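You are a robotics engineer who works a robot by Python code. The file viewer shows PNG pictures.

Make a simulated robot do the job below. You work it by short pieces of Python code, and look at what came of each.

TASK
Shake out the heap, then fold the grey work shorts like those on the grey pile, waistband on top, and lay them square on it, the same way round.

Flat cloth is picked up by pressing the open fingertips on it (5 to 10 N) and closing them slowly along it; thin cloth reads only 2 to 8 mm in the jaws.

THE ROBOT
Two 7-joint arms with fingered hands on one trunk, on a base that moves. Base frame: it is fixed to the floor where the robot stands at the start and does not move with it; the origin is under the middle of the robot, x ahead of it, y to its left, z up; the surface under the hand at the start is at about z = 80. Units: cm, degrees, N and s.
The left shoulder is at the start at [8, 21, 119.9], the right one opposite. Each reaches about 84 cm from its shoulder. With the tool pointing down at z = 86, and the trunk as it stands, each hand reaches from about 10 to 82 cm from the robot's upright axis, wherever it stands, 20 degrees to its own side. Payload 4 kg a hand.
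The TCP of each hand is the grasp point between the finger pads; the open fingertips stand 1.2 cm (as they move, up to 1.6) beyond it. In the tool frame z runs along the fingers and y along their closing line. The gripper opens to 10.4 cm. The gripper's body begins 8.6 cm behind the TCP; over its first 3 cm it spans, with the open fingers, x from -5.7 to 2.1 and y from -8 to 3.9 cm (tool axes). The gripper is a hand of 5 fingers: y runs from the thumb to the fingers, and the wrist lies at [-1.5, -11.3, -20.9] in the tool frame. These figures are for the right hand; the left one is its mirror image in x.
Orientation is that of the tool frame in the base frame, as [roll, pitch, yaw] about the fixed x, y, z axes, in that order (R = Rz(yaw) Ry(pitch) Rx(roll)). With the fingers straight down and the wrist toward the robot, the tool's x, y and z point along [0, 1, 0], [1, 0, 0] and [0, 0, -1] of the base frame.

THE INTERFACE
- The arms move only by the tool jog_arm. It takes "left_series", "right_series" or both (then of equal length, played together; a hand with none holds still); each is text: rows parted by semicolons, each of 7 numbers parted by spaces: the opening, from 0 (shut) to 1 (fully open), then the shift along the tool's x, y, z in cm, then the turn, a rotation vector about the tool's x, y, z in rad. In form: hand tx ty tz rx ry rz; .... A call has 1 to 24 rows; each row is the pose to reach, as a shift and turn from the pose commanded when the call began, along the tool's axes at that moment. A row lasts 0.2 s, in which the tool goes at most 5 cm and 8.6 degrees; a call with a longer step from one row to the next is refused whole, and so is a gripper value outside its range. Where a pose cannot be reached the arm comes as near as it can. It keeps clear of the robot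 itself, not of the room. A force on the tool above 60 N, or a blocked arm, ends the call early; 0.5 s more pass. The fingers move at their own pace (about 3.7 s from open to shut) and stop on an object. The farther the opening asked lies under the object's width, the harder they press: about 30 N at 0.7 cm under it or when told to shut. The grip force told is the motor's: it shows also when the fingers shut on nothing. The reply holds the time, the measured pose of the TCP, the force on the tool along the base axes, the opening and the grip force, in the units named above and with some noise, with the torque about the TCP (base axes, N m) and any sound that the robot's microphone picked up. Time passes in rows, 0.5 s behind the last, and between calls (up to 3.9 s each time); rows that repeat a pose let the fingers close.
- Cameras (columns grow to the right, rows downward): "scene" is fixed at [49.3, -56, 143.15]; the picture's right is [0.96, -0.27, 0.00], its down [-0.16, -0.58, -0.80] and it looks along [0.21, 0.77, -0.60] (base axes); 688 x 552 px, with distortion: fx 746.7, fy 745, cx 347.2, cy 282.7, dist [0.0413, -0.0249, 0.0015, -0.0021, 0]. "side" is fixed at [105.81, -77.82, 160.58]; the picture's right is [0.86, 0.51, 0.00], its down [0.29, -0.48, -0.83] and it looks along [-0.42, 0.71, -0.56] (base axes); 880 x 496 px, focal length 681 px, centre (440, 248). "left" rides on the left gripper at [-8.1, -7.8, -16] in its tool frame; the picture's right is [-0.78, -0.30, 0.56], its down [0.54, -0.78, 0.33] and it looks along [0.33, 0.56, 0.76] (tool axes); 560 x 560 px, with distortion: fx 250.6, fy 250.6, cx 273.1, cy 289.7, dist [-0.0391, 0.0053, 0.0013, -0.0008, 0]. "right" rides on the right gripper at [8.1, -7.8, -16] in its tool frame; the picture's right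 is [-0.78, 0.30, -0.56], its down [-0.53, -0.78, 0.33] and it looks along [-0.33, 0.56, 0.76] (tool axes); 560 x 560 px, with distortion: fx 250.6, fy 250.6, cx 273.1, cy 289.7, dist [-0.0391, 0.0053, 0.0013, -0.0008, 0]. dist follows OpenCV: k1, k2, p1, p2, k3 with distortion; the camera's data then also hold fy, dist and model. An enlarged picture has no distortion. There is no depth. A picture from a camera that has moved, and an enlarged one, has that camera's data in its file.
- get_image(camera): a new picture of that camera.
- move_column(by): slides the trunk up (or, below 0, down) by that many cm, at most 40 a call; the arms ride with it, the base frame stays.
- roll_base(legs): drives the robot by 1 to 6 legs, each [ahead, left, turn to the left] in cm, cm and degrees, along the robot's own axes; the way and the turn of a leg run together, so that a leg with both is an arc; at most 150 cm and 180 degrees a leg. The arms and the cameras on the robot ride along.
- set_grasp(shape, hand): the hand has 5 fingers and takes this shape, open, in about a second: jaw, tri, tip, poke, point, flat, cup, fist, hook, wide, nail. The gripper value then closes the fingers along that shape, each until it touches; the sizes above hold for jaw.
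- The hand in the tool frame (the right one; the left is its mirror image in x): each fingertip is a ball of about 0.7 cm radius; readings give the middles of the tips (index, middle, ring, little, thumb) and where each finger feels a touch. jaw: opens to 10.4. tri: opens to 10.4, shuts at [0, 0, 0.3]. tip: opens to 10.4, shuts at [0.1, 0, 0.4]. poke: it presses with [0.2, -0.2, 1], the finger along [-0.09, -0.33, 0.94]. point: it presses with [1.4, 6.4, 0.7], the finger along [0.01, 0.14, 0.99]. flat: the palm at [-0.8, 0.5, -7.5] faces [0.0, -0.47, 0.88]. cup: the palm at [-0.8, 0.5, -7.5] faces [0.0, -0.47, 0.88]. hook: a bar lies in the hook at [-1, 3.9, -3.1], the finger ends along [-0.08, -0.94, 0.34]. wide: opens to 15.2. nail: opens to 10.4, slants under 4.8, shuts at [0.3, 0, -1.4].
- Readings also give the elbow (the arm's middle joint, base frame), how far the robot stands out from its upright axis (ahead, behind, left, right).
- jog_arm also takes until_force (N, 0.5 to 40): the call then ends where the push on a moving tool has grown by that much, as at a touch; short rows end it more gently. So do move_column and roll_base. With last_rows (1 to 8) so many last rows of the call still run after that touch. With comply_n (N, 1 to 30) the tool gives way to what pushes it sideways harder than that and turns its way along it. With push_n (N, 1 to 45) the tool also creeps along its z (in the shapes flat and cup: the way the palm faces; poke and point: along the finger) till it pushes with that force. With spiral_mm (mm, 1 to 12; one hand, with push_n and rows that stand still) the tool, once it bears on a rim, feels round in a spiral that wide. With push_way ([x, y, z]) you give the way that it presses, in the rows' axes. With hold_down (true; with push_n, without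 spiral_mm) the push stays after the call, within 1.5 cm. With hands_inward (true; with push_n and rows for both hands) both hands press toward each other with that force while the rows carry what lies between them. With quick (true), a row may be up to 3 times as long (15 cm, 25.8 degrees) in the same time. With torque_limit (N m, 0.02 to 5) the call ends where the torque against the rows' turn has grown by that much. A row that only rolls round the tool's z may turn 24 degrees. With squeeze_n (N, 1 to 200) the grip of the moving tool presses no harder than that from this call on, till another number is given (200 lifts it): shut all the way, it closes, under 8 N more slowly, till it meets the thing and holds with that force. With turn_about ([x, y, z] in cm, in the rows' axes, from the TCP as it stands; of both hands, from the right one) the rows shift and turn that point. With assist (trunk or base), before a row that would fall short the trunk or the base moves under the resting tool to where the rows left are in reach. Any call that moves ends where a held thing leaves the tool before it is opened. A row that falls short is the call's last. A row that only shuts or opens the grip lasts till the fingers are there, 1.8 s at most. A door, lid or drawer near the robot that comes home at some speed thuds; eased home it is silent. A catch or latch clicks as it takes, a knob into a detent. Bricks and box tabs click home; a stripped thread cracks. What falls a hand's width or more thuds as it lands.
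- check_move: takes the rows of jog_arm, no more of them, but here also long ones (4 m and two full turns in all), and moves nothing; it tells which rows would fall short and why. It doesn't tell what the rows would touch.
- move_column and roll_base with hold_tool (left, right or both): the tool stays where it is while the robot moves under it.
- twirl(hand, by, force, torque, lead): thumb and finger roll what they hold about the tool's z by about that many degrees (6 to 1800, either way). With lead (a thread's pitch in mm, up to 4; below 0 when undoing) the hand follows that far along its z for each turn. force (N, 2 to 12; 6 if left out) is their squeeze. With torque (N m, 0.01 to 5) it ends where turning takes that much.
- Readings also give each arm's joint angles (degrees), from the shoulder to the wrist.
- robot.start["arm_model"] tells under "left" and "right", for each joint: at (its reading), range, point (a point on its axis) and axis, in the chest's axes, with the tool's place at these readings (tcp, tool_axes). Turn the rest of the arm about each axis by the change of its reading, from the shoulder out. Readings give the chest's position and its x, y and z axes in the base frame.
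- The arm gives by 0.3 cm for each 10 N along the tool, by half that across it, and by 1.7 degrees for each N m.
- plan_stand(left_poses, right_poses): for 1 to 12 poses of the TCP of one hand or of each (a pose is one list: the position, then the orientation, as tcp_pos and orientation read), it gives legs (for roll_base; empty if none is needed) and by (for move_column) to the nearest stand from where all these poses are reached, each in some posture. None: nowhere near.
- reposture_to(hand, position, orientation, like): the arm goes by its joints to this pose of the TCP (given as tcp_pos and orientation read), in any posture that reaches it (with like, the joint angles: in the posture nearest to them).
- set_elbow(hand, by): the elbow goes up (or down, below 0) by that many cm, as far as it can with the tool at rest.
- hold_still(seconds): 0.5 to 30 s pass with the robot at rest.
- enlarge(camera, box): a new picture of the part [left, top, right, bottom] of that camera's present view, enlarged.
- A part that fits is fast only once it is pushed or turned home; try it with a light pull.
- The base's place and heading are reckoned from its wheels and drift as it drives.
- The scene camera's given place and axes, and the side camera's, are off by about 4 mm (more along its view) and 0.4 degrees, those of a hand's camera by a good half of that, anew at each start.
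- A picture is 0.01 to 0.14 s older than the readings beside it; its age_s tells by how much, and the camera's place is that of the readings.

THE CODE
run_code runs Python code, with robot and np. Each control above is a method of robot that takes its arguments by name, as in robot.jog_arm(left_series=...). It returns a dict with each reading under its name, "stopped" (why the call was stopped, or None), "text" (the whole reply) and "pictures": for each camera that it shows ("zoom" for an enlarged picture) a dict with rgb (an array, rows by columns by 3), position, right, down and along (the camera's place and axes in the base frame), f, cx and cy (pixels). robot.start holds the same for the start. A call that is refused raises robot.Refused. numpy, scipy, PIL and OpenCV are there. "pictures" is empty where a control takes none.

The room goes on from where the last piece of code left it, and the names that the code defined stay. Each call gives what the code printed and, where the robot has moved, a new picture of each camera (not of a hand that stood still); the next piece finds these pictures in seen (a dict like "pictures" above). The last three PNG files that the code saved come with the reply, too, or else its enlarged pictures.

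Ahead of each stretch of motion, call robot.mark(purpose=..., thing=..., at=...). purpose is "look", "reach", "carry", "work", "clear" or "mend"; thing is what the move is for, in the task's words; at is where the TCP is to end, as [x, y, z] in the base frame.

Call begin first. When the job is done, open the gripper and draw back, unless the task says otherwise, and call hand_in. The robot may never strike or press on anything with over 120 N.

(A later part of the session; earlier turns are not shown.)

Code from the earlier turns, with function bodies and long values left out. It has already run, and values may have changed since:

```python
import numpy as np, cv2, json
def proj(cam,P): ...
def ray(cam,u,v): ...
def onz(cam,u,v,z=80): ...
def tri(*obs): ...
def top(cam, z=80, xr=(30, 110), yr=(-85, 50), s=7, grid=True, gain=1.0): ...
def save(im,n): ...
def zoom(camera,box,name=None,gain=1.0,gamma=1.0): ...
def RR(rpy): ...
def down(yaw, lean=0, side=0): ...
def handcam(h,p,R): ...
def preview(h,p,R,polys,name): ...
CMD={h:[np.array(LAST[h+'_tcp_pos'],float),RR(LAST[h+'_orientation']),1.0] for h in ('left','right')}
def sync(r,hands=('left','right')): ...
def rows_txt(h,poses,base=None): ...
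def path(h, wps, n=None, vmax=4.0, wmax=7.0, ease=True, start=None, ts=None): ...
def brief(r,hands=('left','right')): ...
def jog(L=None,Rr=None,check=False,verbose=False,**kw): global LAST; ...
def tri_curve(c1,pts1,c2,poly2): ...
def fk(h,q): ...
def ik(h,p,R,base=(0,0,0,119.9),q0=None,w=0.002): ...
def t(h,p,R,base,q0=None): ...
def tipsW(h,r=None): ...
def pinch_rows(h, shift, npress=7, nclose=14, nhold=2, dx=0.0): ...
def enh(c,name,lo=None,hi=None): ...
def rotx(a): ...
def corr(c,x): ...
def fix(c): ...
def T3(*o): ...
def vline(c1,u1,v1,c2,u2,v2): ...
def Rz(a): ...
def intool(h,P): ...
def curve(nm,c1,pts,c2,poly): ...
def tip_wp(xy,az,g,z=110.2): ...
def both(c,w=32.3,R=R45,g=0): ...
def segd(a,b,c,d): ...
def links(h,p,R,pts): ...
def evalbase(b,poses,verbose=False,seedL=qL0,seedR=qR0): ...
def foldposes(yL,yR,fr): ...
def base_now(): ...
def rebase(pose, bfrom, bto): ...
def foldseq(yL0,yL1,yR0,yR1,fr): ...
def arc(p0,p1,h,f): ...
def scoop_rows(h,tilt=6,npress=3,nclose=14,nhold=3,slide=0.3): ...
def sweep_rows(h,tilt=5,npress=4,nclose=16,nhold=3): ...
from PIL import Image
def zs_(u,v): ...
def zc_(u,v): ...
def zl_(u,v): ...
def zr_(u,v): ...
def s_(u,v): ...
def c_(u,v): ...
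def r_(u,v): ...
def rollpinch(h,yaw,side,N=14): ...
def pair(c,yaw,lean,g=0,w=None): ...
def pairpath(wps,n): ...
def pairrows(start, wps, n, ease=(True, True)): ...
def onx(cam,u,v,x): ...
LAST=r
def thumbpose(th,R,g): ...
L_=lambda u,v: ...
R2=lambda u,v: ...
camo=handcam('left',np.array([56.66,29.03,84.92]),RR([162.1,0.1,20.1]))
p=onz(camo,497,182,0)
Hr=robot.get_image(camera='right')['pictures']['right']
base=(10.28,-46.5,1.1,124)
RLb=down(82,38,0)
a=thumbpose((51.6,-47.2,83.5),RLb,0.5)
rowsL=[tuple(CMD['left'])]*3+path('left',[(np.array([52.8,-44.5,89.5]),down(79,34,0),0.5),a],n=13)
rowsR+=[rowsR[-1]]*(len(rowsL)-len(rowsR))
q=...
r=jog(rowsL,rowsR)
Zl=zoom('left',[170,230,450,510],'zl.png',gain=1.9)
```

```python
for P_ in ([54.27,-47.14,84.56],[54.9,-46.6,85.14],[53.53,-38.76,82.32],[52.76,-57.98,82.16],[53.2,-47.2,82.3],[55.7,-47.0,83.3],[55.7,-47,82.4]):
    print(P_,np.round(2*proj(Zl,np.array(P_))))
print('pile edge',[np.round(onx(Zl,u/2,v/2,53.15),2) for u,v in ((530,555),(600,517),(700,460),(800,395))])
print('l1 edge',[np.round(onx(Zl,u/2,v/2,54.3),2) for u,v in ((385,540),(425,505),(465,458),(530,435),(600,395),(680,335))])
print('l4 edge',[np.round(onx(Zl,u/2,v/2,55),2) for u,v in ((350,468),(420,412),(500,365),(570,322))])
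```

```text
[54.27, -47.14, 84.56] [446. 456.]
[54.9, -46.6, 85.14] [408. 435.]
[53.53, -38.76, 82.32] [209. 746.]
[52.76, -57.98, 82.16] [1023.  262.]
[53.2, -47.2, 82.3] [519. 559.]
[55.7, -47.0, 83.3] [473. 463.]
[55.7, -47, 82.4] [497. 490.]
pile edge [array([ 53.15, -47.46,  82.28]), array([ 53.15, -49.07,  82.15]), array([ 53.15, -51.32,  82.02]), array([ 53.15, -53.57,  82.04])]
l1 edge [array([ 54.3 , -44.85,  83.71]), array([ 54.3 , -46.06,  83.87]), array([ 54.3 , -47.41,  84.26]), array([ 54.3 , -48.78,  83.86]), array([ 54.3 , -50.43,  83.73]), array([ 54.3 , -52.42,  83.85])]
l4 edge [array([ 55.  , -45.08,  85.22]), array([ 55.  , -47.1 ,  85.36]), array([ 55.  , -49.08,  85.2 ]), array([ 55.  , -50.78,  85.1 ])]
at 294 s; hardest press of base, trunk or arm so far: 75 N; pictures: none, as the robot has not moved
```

```python
rows=path('left',[thumbpose((52.8,-47.3,83.22),RLb,0.5),thumbpose((55.6,-47.4,83.18),RLb,0.5)],n=7)
for i in range(1,12):
    g=0.5*(1-i/11)
    p,R_,_=thumbpose((55.6,-47.4,83.18+0.35*i/11),RLb,max(g,0.06))
    rows.append((p,R_,g))
rows+=[rows[-1]]*3
r=jog(rows,None,squeeze_n=8)
print(tipsW('left'),r.get('left_touch'))
Zl=zoom('left',[170,230,450,510],'zl.png',gain=1.9)
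Image.open('zl.png').resize((1120,1120),Image.LANCZOS).save('zl.png')
Hr0=robot.get_image(camera='right')['pictures']['right']; S0=zoom('side',[190,370,470,496],'zs.png',gain=2.0)
```

```text
t 298.9 stopped: None
  left [56.15, -47.48, 84.53] [142.0, 0.2, 81.7] F [-0.5, 1.6, 2.5] gap 0.0 grip 8.1 q [60.6, 16.9, -123.9, 92.6, -62.4, -53.1, 87.5]
  right [57.98, -61.02, 104.01] [170.1, 0.0, 91.8] F [0.4, -0.2, -0.6] gap 6.18 grip 0.1 q [49.6, 62.3, -77.4, 122.9, 30.1, -90.2, 55.7]
[[ 56.5161777  -48.21118758  84.33953055]
 [ 56.60836544 -46.42608557  84.25401904]
 [ 56.56447971 -44.76168326  84.43273392]
 [ 56.15088303 -43.30285974  85.52989923]
 [ 56.09417749 -47.34243396  83.9759608 ]] None
at 302 s; hardest press of base, trunk or arm so far: 75 N; pictures: scene, left, side, zl.png, zs.png
```

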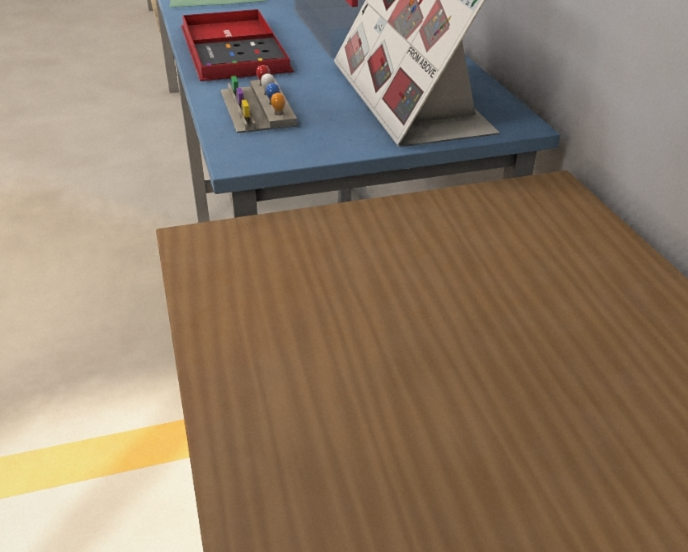

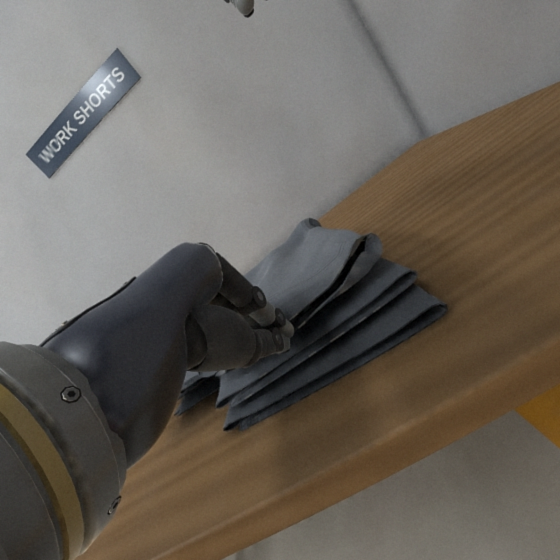

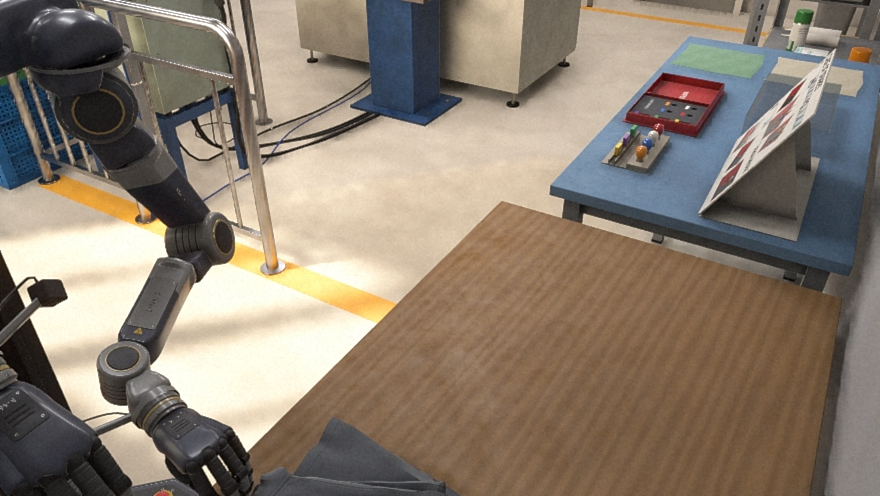

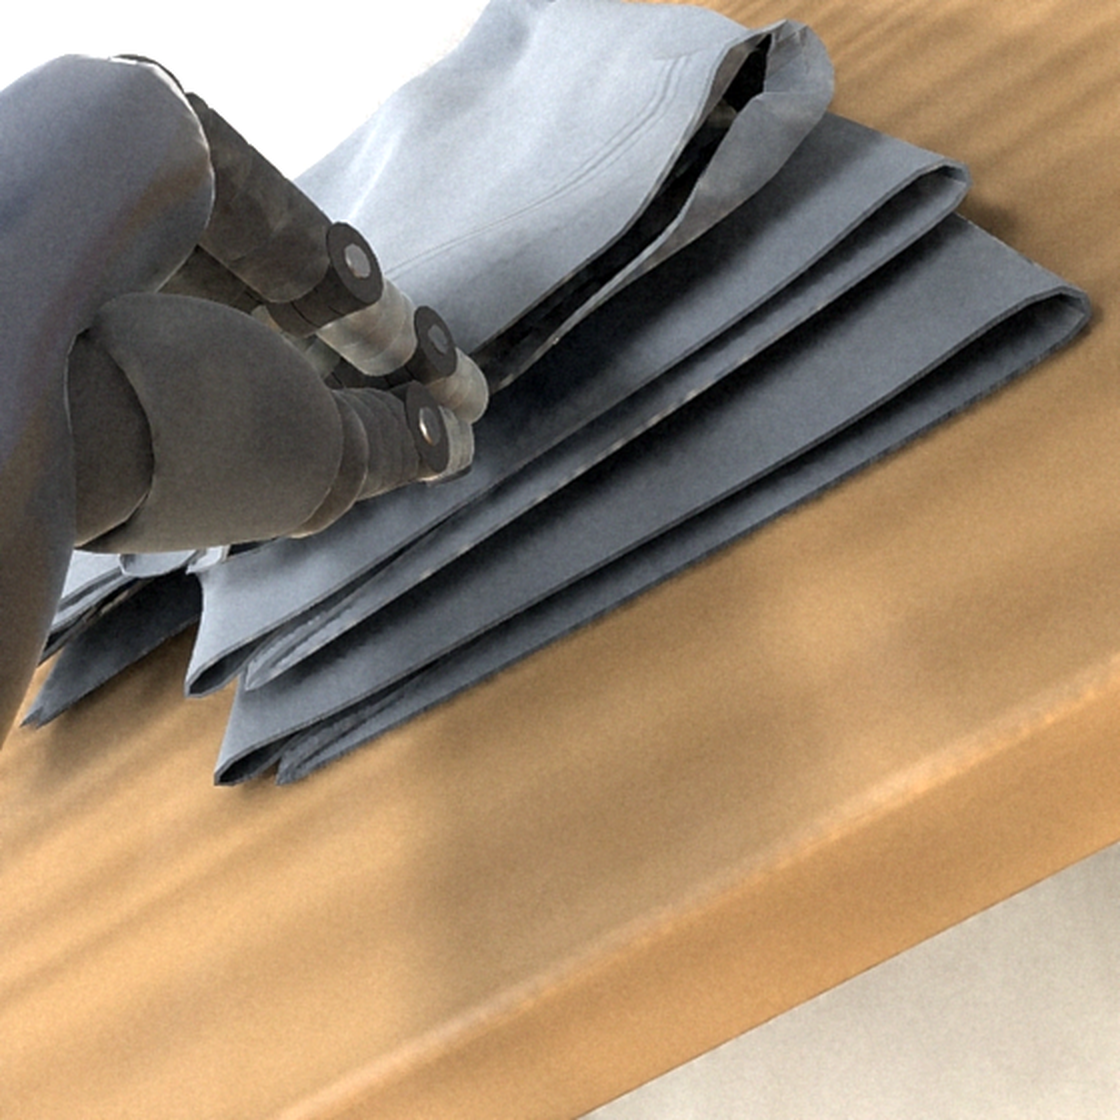

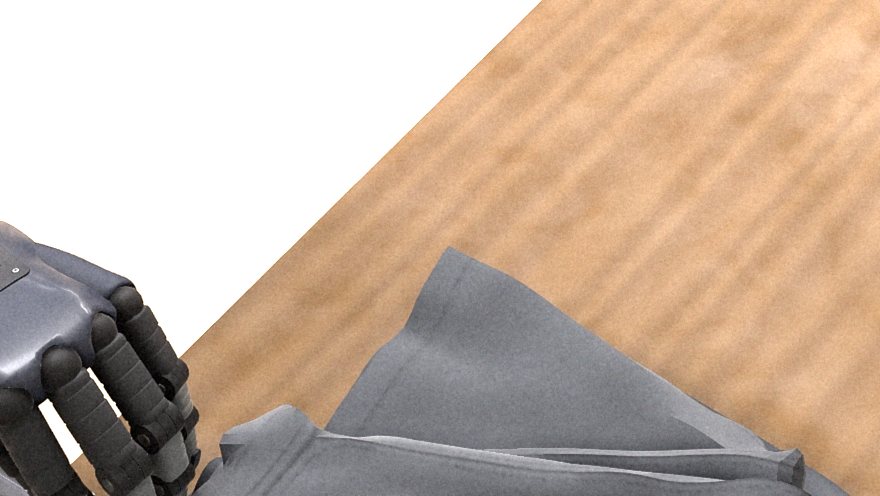

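```python
Zr=zoom('right',[0,150,280,430],'zr.png',gain=1.8)
Image.open('zr.png').resize((1120,1120),Image.LANCZOS).save('zr.png')
b=top(Hr0,z=83,xr=(42,88),yr=(-66,-22),s=18,gain=1.8); save(b,'t.png')
print(r['text'])
```

```text
time_s: 298.9
left_tcp_pos: [56.15, -47.48, 84.53]
left_orientation: [142.0, 0.2, 81.7]
left_ft_force: [-0.5, 1.6, 2.5]
left_mean force: [-0.67, 1.81, 1.9]
left_ft_torque: [0.12, 0.09, -0.31]
left_finger_gap: 0.0
left_grasp_force: 8.1
left_shape: jaw
left_fingertips: [[-0.67, 0.25, 0.44], [1.11, 0.07, 0.4], [2.75, -0.04, 0.08], [4.13, 0.15, -1.17], [0.13, -0.4, 0.39]]
left_joint angles: [60.6, 16.9, -123.9, 92.6, -62.4, -53.1, 87.5]
left_elbow: [20.9, -16.1, 95.7]
right_tcp_pos: [57.98, -61.02, 104.01]
right_orientation: [170.1, 0.0, 91.8]
right_ft_force: [0.4, -0.2, -0.6]
right_mean force: [0.26, -0.13, -0.84]
right_ft_torque: [0.06, 0.14, 0.29]
right_finger_gap: 6.18
right_grasp_force: 0.1
right_shape: jaw
right_fingertips: [[0.58, 3.89, 0.4], [-1.17, 3.82, 0.45], [-2.78, 3.79, -0.07], [-4.16, 4.11, -1.2], [0.03, -3.88, 0.37]]
right_joint angles: [49.6, 62.3, -77.4, 122.9, 30.1, -90.2, 55.7]
right_elbow: [34.3, -88.6, 109.7]
left joints allow a turn about the tool's z of: [120.0, -190.0]
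trunk travel left (down, up): [-61.6, 22.4]
robot x, y, heading: [10.28, -46.5, 1.1]
stands out: [54.0, 27.0, 37.0, 50.0]
chest position: [10.2, -46.7, 124.05]
chest axes: [[0.9999, 0.0159, -0.0015], [-0.0159, 0.9999, 0.0005], [0.0015, -0.0005, 1.0]]
hardest press of base, trunk or arm so far: 75 N
stops so far: 1
at 304 s; hardest press of base, trunk or arm so far: 75 N; pictures: zr.png, t.png
```

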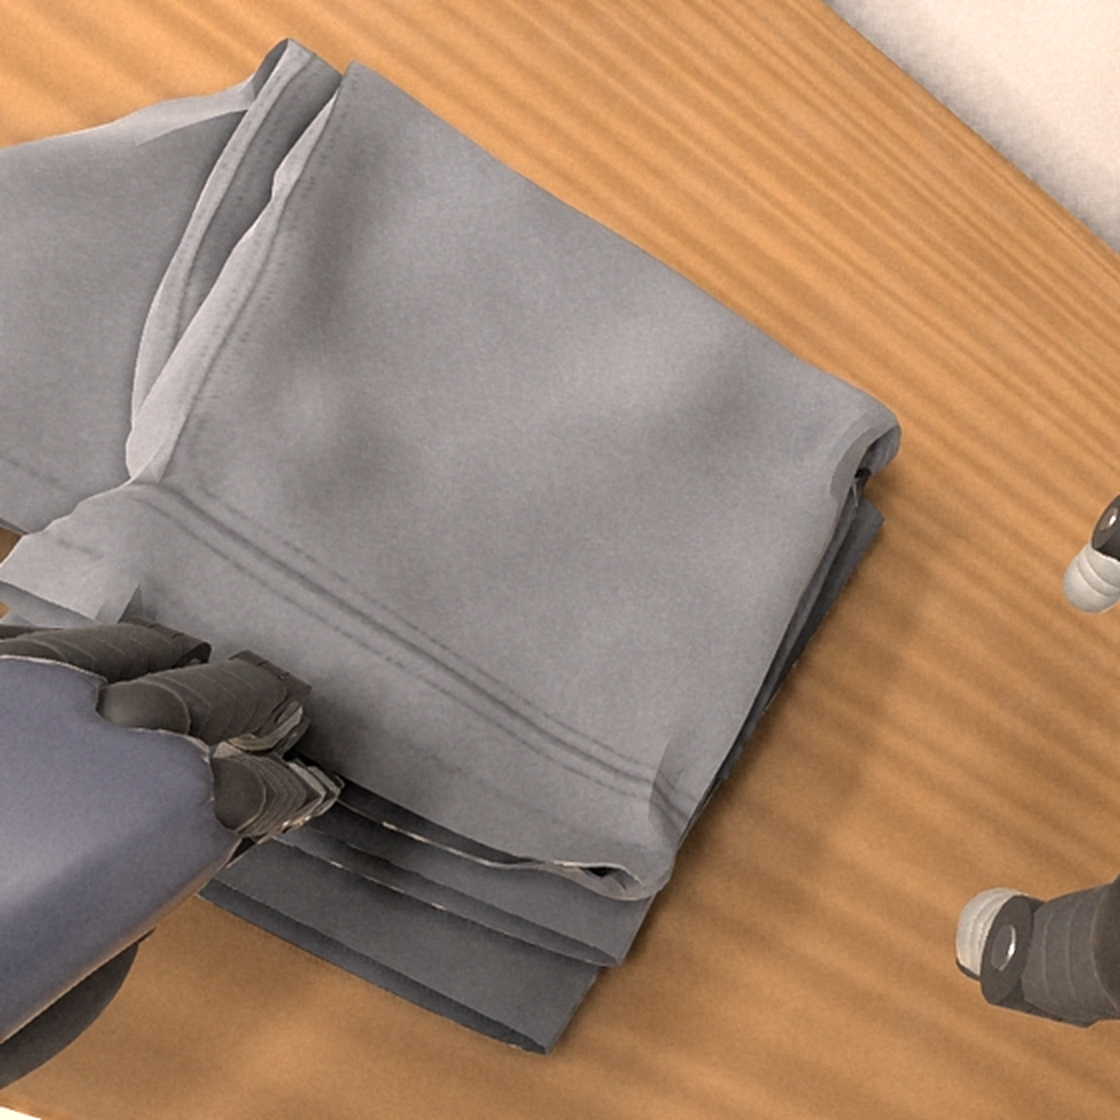

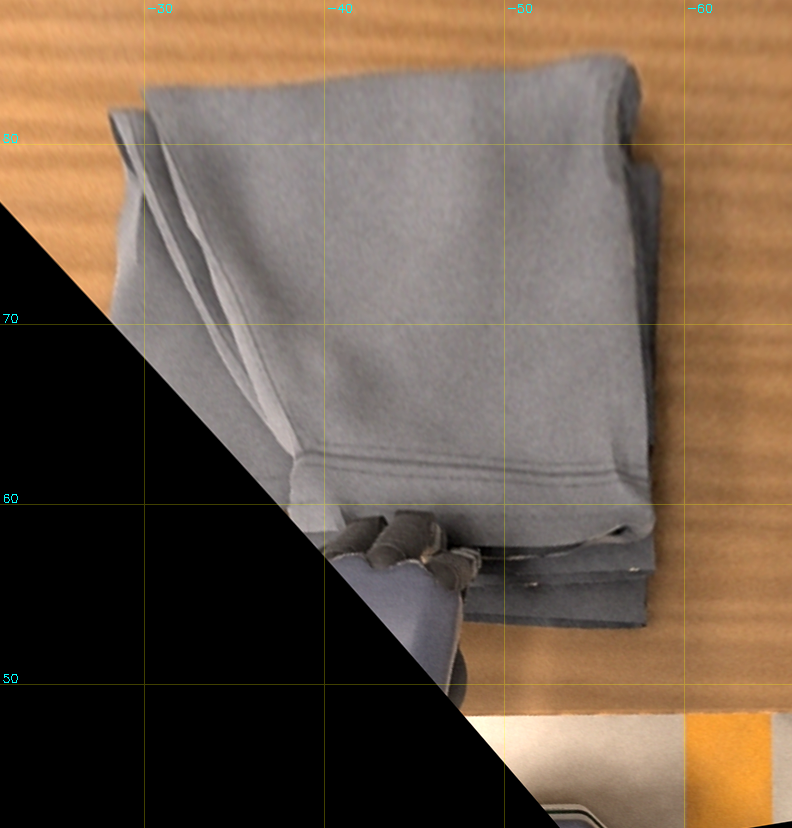

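```python
def fingerpose(fp,R,g,h='left'):
    # fp: middle of index and middle tips
    sx=0.25 if h=='left' else -0.25
    return (np.array(fp,float)-R.apply([sx,0.7+g*5.18,0.42]),R,g)
RLs=down(86,2,0)
robot.mark(purpose="mend",thing="waistband of the grey work shorts on the pile",at=[56.2,-47.2,84.8])
p0,R0,g0=CMD['left']
rows=path('left',[(p0+np.array([-0.8,0,2.2]),down(82,34,0),0.05),fingerpose((57.8,-47.6,89.0),down(84,16,0),0.28),fingerpose((58.9,-47.8,87.6),RLs,0.42)],n=12)
q=LAST['left_joint angles']
for x in rows:
    q,e_,pts_=ik('left',x[0],x[1],base,q); print(np.round(x[0],1),round(x[2],2),np.round(q),np.round(pts_[3],1),np.round(pts_[5],1),np.round(x[0]+x[1].apply([-8.1,-7.8,-16]),1))
print('right cam',np.round(CMD['right'][0]+CMD['right'][1].apply([8.1,-7.8,-16]),1),'right thumb',tipsW('right')[4])
c=jog(rows,None,check=True)
```

```text
[ 56.  -47.5  85. ] 0.01 [  60.   16. -122.   93.  -60.  -53.   84.] [ 20.5 -16.5  95.4] [ 34.7 -43.   94.8] [ 39.1 -53.3  93. ]
[ 55.4 -47.5  86.5] 0.04 [  60.   15. -121.   98.  -54.  -55.   77.] [ 20.4 -16.6  95.4] [ 34.6 -43.   97.3] [ 39.  -53.4  95.2]
[ 55.4 -47.5  87.3] 0.09 [  59.   13. -117.  100.  -48.  -56.   67.] [ 19.7 -18.   95. ] [ 35.3 -43.3  99.4] [ 39.6 -53.5  97. ]
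[ 55.4 -47.5  87.9] 0.14 [  59.    8. -111.  102.  -42.  -56.   57.] [ 18.4 -20.3  94.4] [ 36.1 -43.5 101.3] [ 40.3 -53.7  98.6]
[ 55.5 -47.5  88.4] 0.18 [  63.   -1. -107.  103.  -39.  -55.   44.] [ 16.  -24.3  94. ] [ 37.  -43.8 103. ] [ 41.1 -54.   99.9]
[ 55.5 -47.6  88.7] 0.23 [  70.   -8. -108.  104.  -37.  -56.   33.] [ 14.6 -28.2  94.2] [ 38.  -44.1 104.5] [ 41.9 -54.2 101.1]
[ 55.6 -47.6  88.8] 0.27 [  76.  -14. -109.  103.  -35.  -58.   26.] [ 14.3 -31.3  94.7] [ 39.1 -44.4 105.7] [ 42.8 -54.4 102. ]
[ 55.7 -47.7  88.8] 0.31 [  81.  -19. -111.  102.  -34.  -61.   20.] [ 14.5 -33.9  95.4] [ 40.2 -44.6 106.7] [ 43.8 -54.6 102.7]
[ 55.8 -47.7  88.6] 0.35 [  85.  -23. -112.  101.  -34.  -64.   16.] [ 15.  -36.1  96.1] [ 41.4 -44.9 107.5] [ 44.8 -54.9 103.2]
[ 55.9 -47.8  88.4] 0.38 [  89.  -27. -113.   99.  -35.  -67.   13.] [ 15.7 -38.   96.8] [ 42.7 -45.2 108.1] [ 45.9 -55.1 103.5]
[ 56.  -47.8  88. ] 0.41 [  92.  -29. -113.   97.  -35.  -69.   11.] [ 16.4 -39.3  97.4] [ 43.7 -45.4 108.4] [ 46.8 -55.3 103.6]
[ 56.  -47.8  87.9] 0.42 [  92.  -30. -114.   97.  -35.  -69.   10.] [ 16.6 -39.7  97.6] [ 44.1 -45.5 108.4] [ 47.1 -55.3 103.6]
right cam [ 47.3 -53.3 118.4] right thumb [ 54.22230191 -61.10807561 102.97842464]
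every row is in reach
left fingertips at the last pose, as now bent (base frame): [[56.3, -48.5, 87.6], [56.2, -46.7, 87.6], [56.2, -45.0, 88.0], [56.3, -43.6, 89.2], [55.6, -47.7, 87.6]]
at 306 s; hardest press of base, trunk or arm so far: 75 N; pictures: scene, side
```

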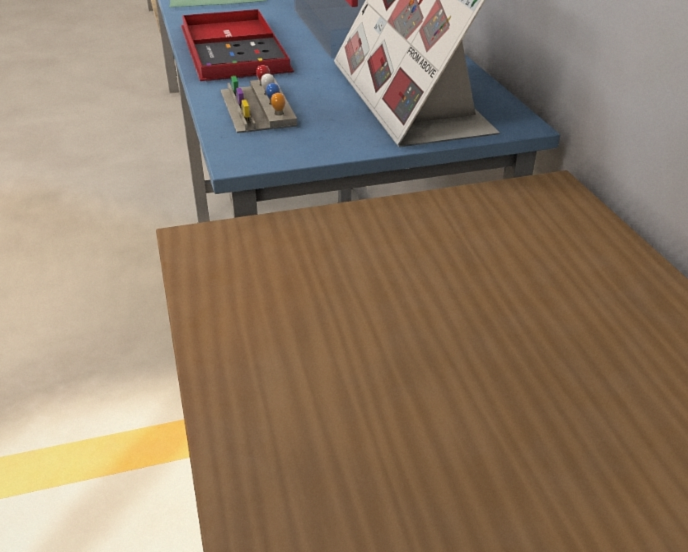

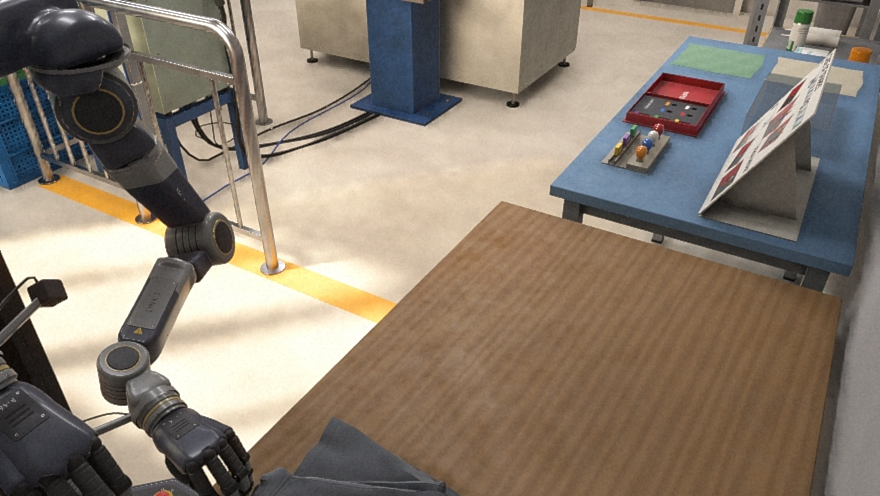

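```python
RLs=down(82,3,0)
rows=path('left',[(p0+np.array([-0.8,0,2.2]),down(82,34,0),0.05),fingerpose((57.8,-47.0,89.0),down(82,17,0),0.28),fingerpose((58.9,-47.2,87.8),RLs,0.42)],n=13)
c=jog(rows,None,check=True)
if 'every row is in reach' in c['text']:
    r=jog(rows,None); print(r['left_elbow']); print(tipsW('left'))
    Hl=robot.get_image(camera='left')['pictures']['left']
    Zl=zoom('left',[170,170,490,490],'zl.png',gain=1.9); Image.open('zl.png').resize((1120,1120),Image.LANCZOS).save('zl.png')
    save(top(Hl,z=85,xr=(48,72),yr=(-62,-26),s=24,gain=1.8),'t.png')
    S1=zoom('side',[190,370,470,496],'zs.png',gain=2.0)
```

```text
every row is in reach
left fingertips at the last pose, as now bent (base frame): [[56.2, -47.8, 87.8], [56.3, -45.9, 87.7], [56.4, -44.2, 88.1], [56.6, -42.9, 89.3], [55.6, -46.9, 87.7]]
t 310.8 stopped: None
  left [56.06, -47.07, 88.14] [176.6, -0.2, 81.9] F [0.6, 0.4, 1.0] gap 4.2 grip 0.1 q [89.7, -28.8, -108.8, 100.4, -30.8, -67.6, 2.9]
  right [58.0, -61.07, 103.98] [170.1, -0.1, 91.8] F [0.5, -0.8, -0.3] gap 6.18 grip 0.1 q [49.6, 62.4, -77.4, 123.0, 30.1, -90.3, 55.8]
[15.9, -39.4, 97.4]
[[ 58.87732324 -48.07606676  87.87126326]
 [ 59.01870336 -46.34895606  87.93126551]
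 [ 59.32908677 -44.80850361  88.27268663]
 [ 59.69524045 -43.21846718  89.48871115]
 [ 53.16370489 -46.69670432  87.71594226]]
at 311 s; hardest press of base, trunk or arm so far: 75 N; pictures: scene, left, side, zl.png, t.png, zs.png
```

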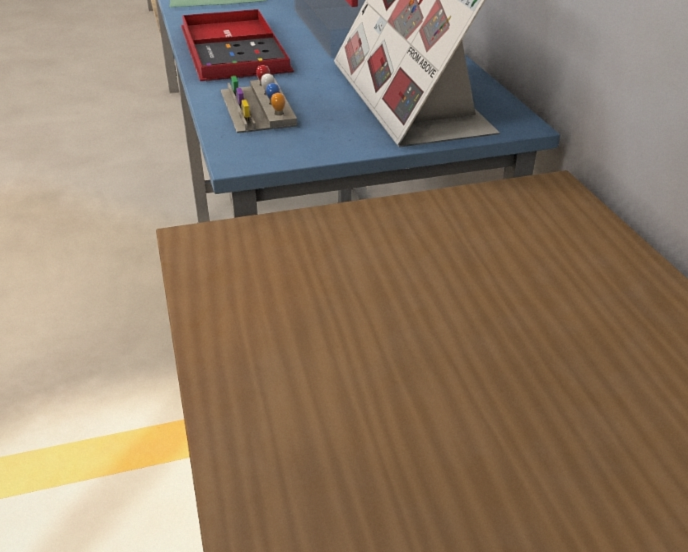

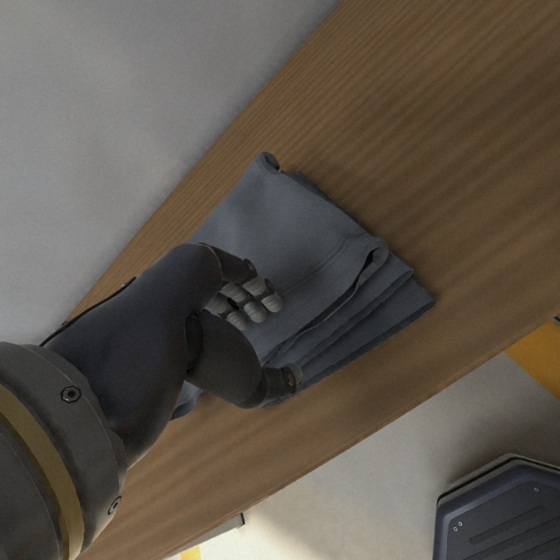

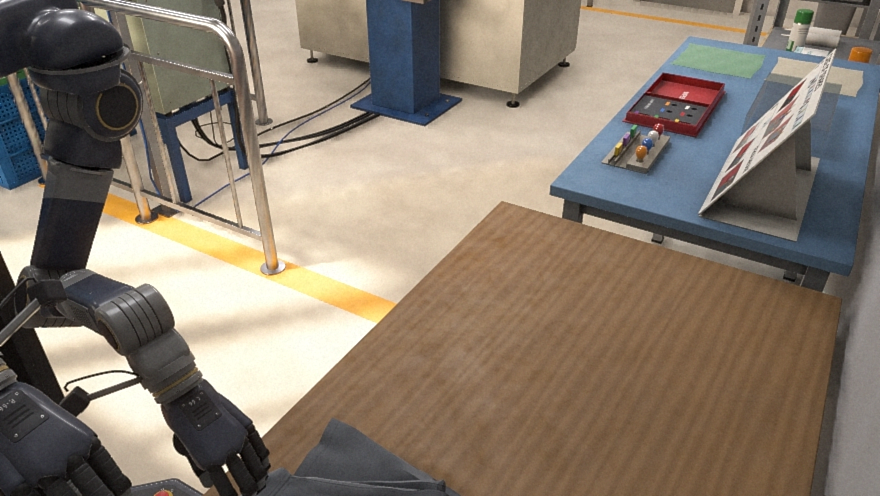

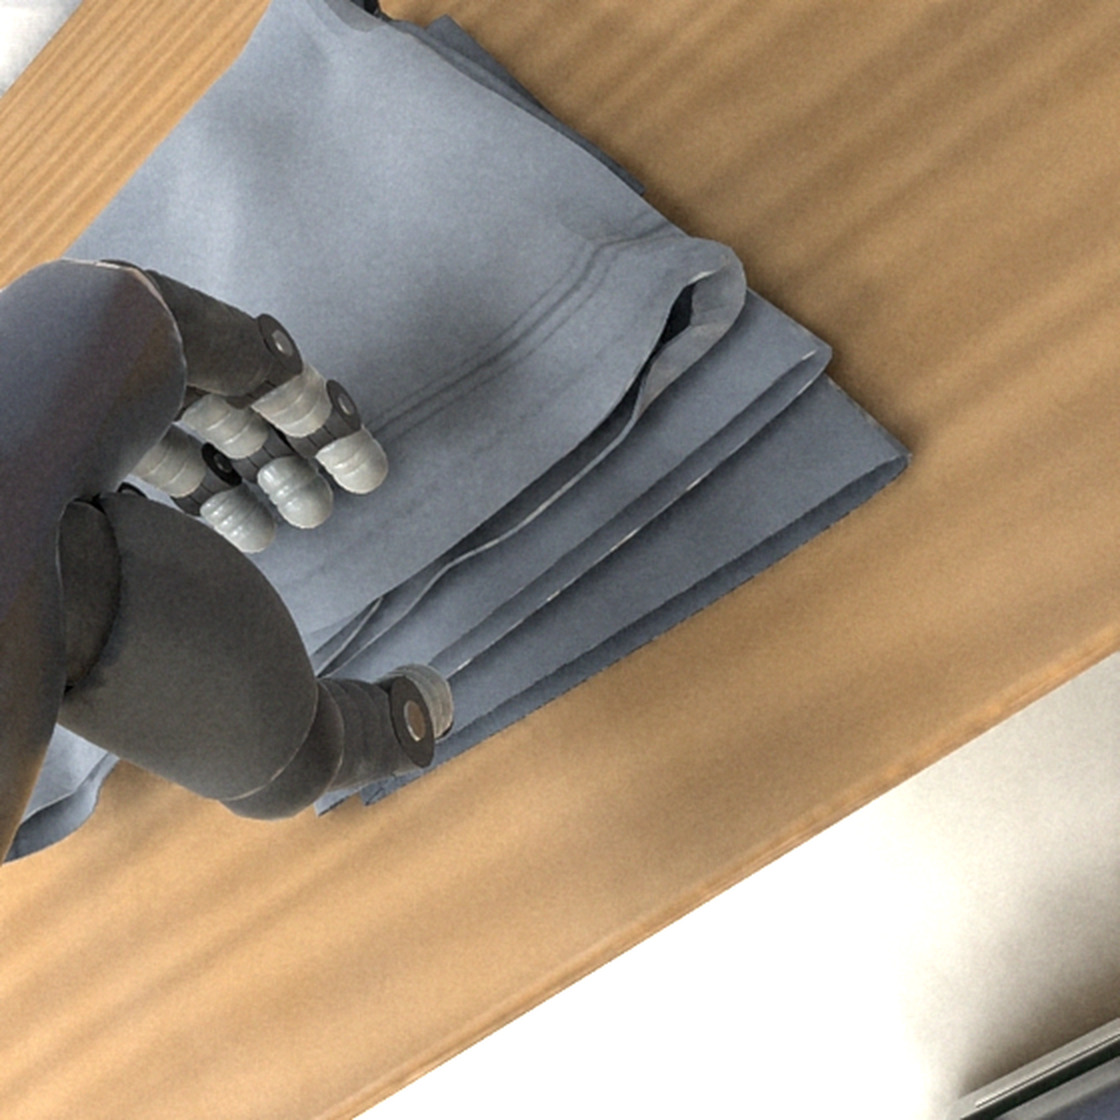

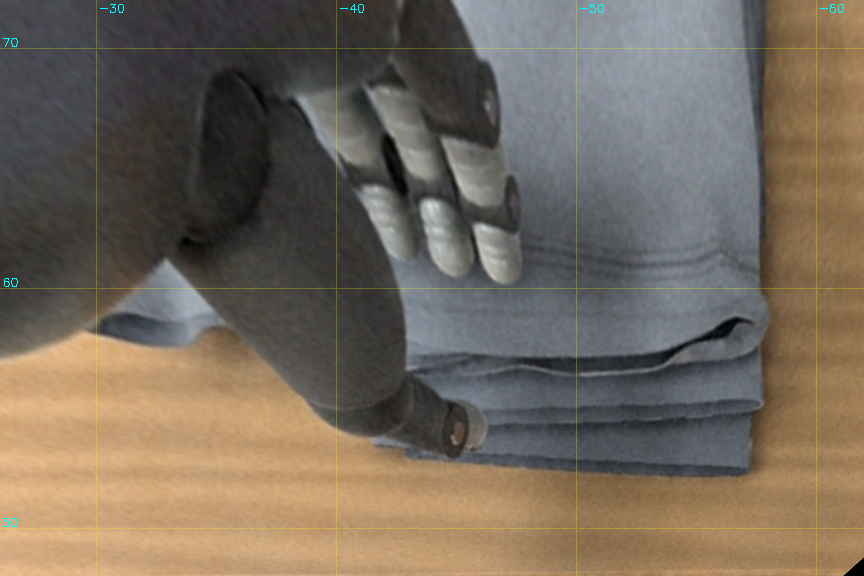

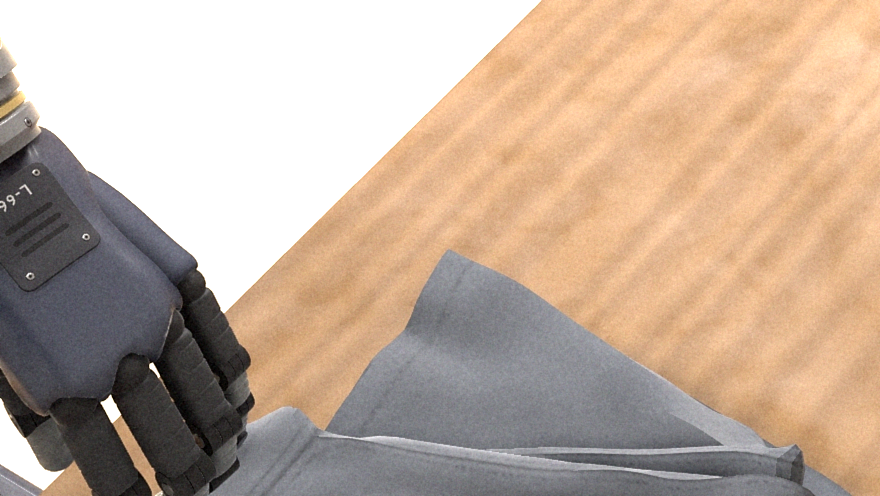

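```python
pa=fingerpose((58.45,-47.2,84.7),RLs,0.42)
rows=path('left',[fingerpose((58.5,-47.2,86.5),RLs,0.42),pa],n=6)
rows2=[pa]*5+[(pa[0]+np.array([-1.3*f,0,0]),RLs,0.42) for f in (0.15,0.4,0.65,0.88,1,1)]
c=jog(rows+rows2,None,check=True)
if 'every row is in reach' in c['text']:
    r=jog(rows,None)
    if not r['stopped']:
        p1=CMD['left'][0]
        rows2=[(p1,RLs,0.42)]*5+[(p1+np.array([-1.3*f,0,0]),RLs,0.42) for f in (0.15,0.4,0.65,0.88,1,1)]
        r=jog(rows2,None,push_n=4)
    print(r['left_elbow'],r.get('left_touch'),[l for l in r['text'].split('\n') if 'leant' in l]); print(tipsW('left'))
    Hl=robot.get_image(camera='left')['pictures']['left']
    Zl=zoom('left',[170,170,490,490],'zl.png',gain=1.9); Image.open('zl.png').resize((1120,1120),Image.LANCZOS).save('zl.png')
    save(top(Hl,z=84,xr=(48,72),yr=(-62,-26),s=24,gain=1.8),'t.png')
    S2=zoom('side',[190,370,470,496],'zs.png',gain=2.0)
```

```text
every row is in reach
left fingertips at the last pose, as now bent (base frame): [[57.1, -48.0, 84.8], [57.3, -46.3, 84.8], [57.5, -44.8, 85.1], [57.9, -43.2, 86.4], [51.4, -46.6, 84.6]]
t 312.5 stopped: None
  left [55.62, -47.02, 85.08] [177.0, -0.2, 82.0] F [-0.6, -0.1, 1.5] gap 4.23 grip 0.1 q [86.4, -25.4, -105.7, 97.5, -29.4, -63.5, 6.2]
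  right [58.0, -61.07, 103.98] [170.1, -0.1, 91.8] F [0.5, -0.7, -0.7] gap 6.18 grip 0.1 q [49.6, 62.3, -77.4, 122.9, 30.1, -90.2, 55.8]
t 315.1 stopped: None
  left [54.31, -47.01, 84.62] [176.9, -0.3, 82.0] F [1.2, -0.6, 2.0] gap 4.41 grip 0.2 q [81.2, -22.7, -103.2, 99.1, -29.1, -63.8, 9.3]
  right [57.99, -61.06, 103.99] [170.1, -0.1, 91.8] F [0.6, -0.9, -1.0] gap 6.18 grip 0.0 q [49.6, 62.4, -77.4, 122.9, 30.1, -90.2, 55.8]
[14.2, -36.3, 96.2] None []
[[ 57.1898658  -48.06066016  84.54868213]
 [ 57.26636051 -46.28319706  84.39843729]
 [ 57.53970285 -44.76847604  84.78028042]
 [ 57.94506914 -43.15534882  85.96023752]
 [ 51.33214704 -46.59882112  84.09662281]]
at 315 s; hardest press of base, trunk or arm so far: 75 N; pictures: scene, left, side, zl.png, t.png, zs.png
```

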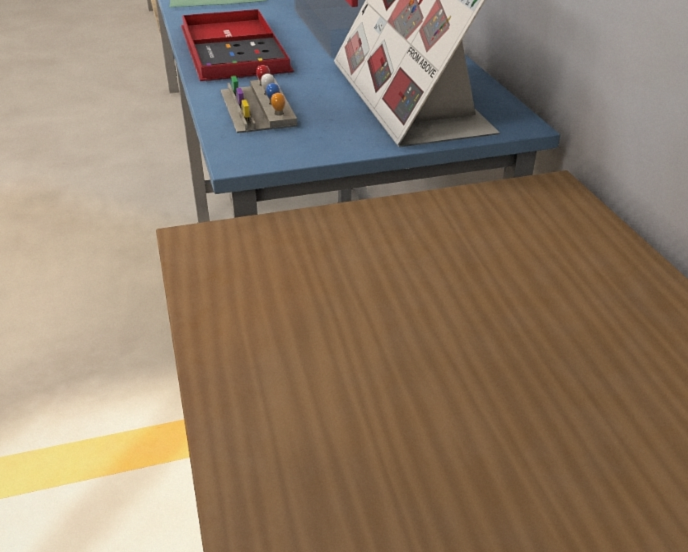

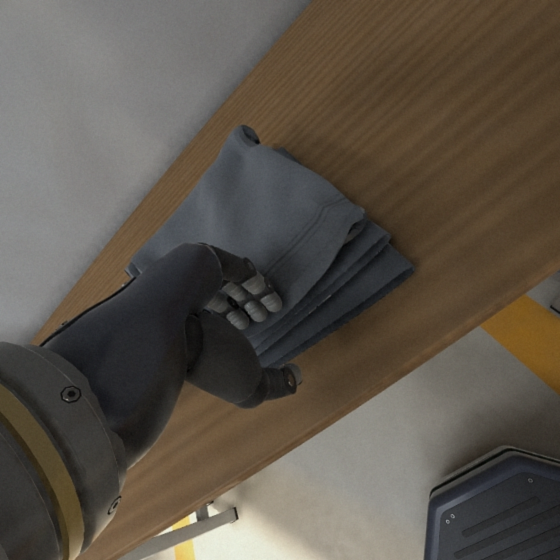

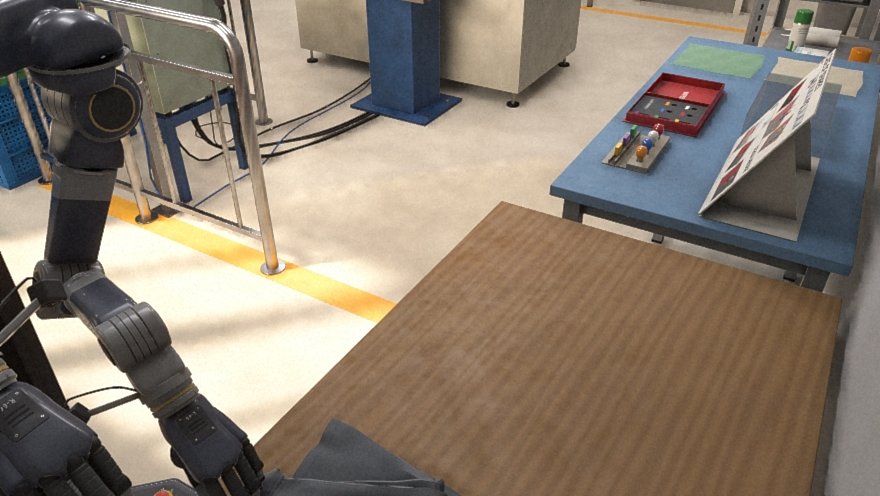

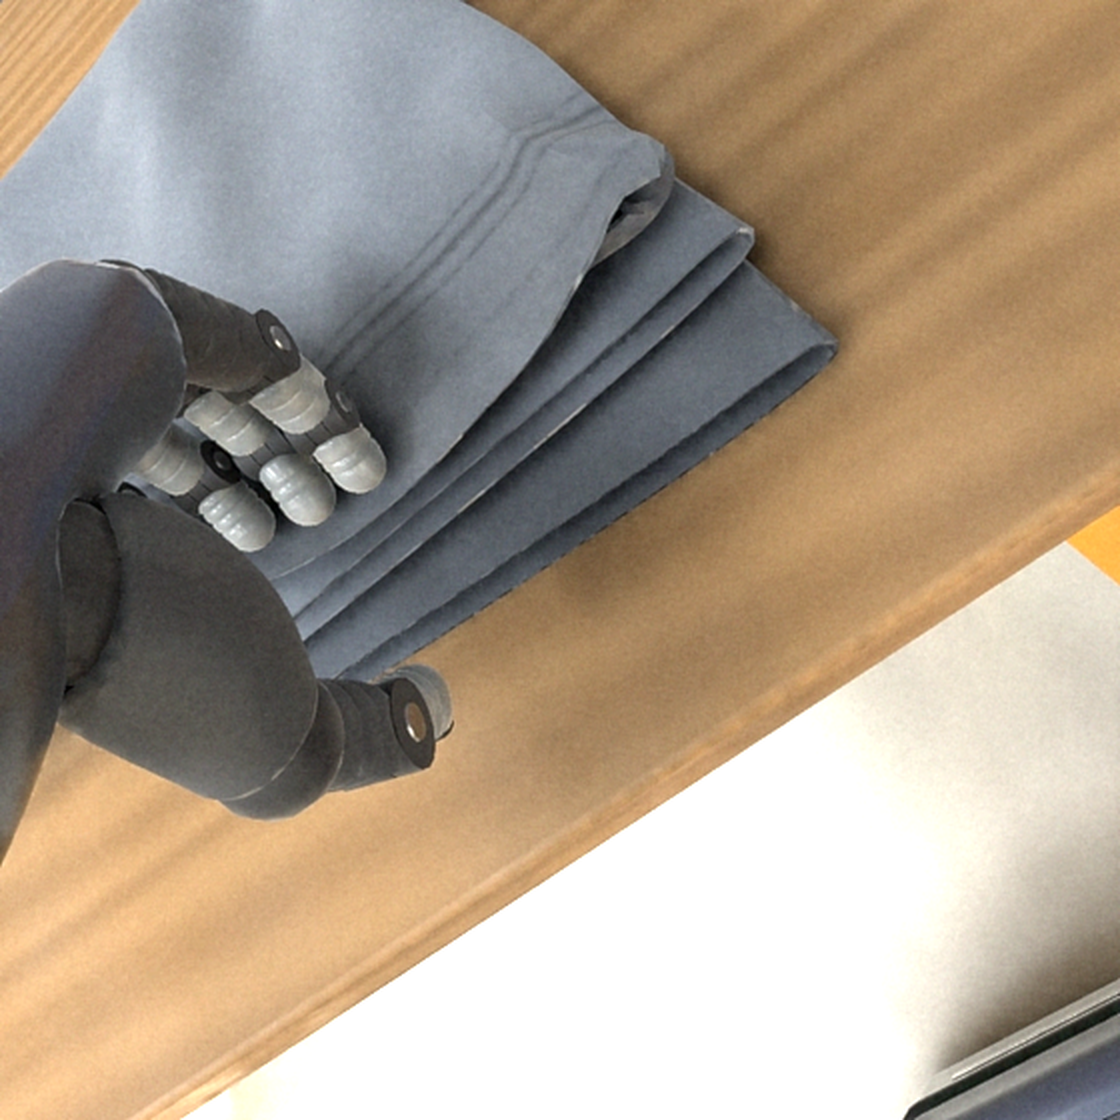

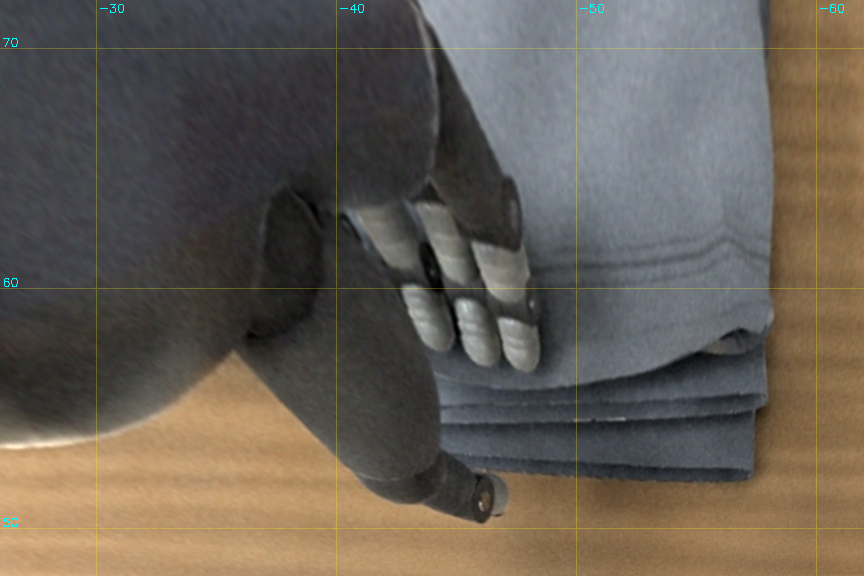

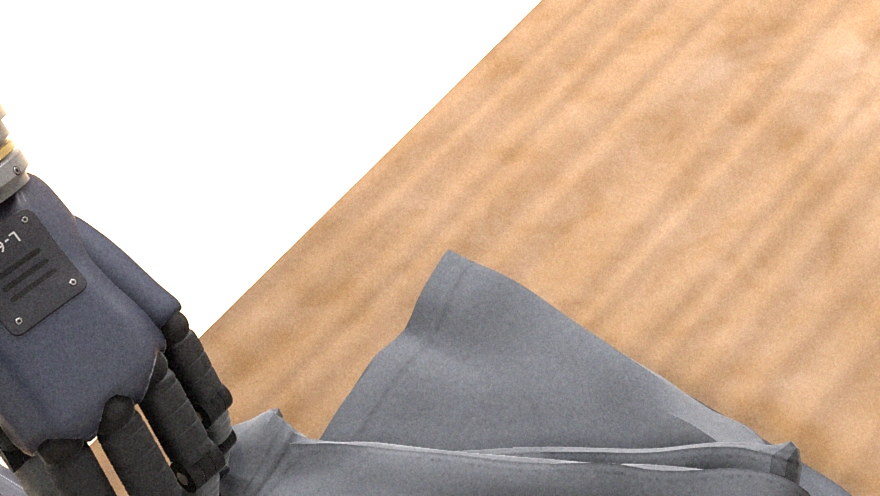

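```python
p1,R1,g1=CMD['left']
rows2=[(p1,R1,g1)]*2+[(p1+np.array([-1.35*f,0,0]),R1,g1) for f in (0.15,0.4,0.65,0.88,1,1)]
c=jog(rows2,None,check=True)
if 'every row is in reach' in c['text']:
    r=jog(rows2,None,push_n=5)
    print(r['left_elbow'],r.get('left_touch'),[l for l in r['text'].split('\n') if 'leant' in l]); print(tipsW('left'))
    Hl=robot.get_image(camera='left')['pictures']['left']
    Zl=zoom('left',[150,100,450,400],'zl.png',gain=1.9); Image.open('zl.png').resize((1120,1120),Image.LANCZOS).save('zl.png')
    Hr=robot.get_image(camera='right')['pictures']['right']
    save(top(Hr,z=83,xr=(42,88),yr=(-66,-22),s=18,gain=1.8),'t.png')
    S3=zoom('side',[190,370,470,496],'zs.png',gain=2.0)
```

```text
every row is in reach
left fingertips at the last pose, as now bent (base frame): [[55.7, -48.0, 84.4], [56.0, -46.3, 84.3], [56.2, -44.8, 84.7], [56.5, -43.2, 85.9], [50.0, -46.6, 84.0]]
t 317.2 stopped: None
  left [52.98, -47.01, 84.1] [176.9, -0.2, 82.0] F [0.5, 0.2, 1.6] gap 4.38 grip 0.0 q [75.2, -19.9, -100.2, 100.5, -28.8, -64.1, 12.9]
  right [57.99, -61.06, 104.0] [170.1, -0.1, 91.9] F [0.4, -0.8, -0.5] gap 6.18 grip 0.1 q [49.6, 62.4, -77.4, 122.9, 30.1, -90.2, 55.8]
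[13.4, -34.6, 95.7] None []
[[ 55.69948224 -47.99767837  83.98080367]
 [ 55.86353576 -46.32425646  83.99286778]
 [ 56.25716916 -44.76435564  84.13799593]
 [ 56.61539377 -43.15303895  85.43269035]
 [ 50.00201991 -46.59972568  83.57663628]]
at 317 s; hardest press of base, trunk or arm so far: 75 N; pictures: scene, left, side, zl.png, t.png, zs.png
```

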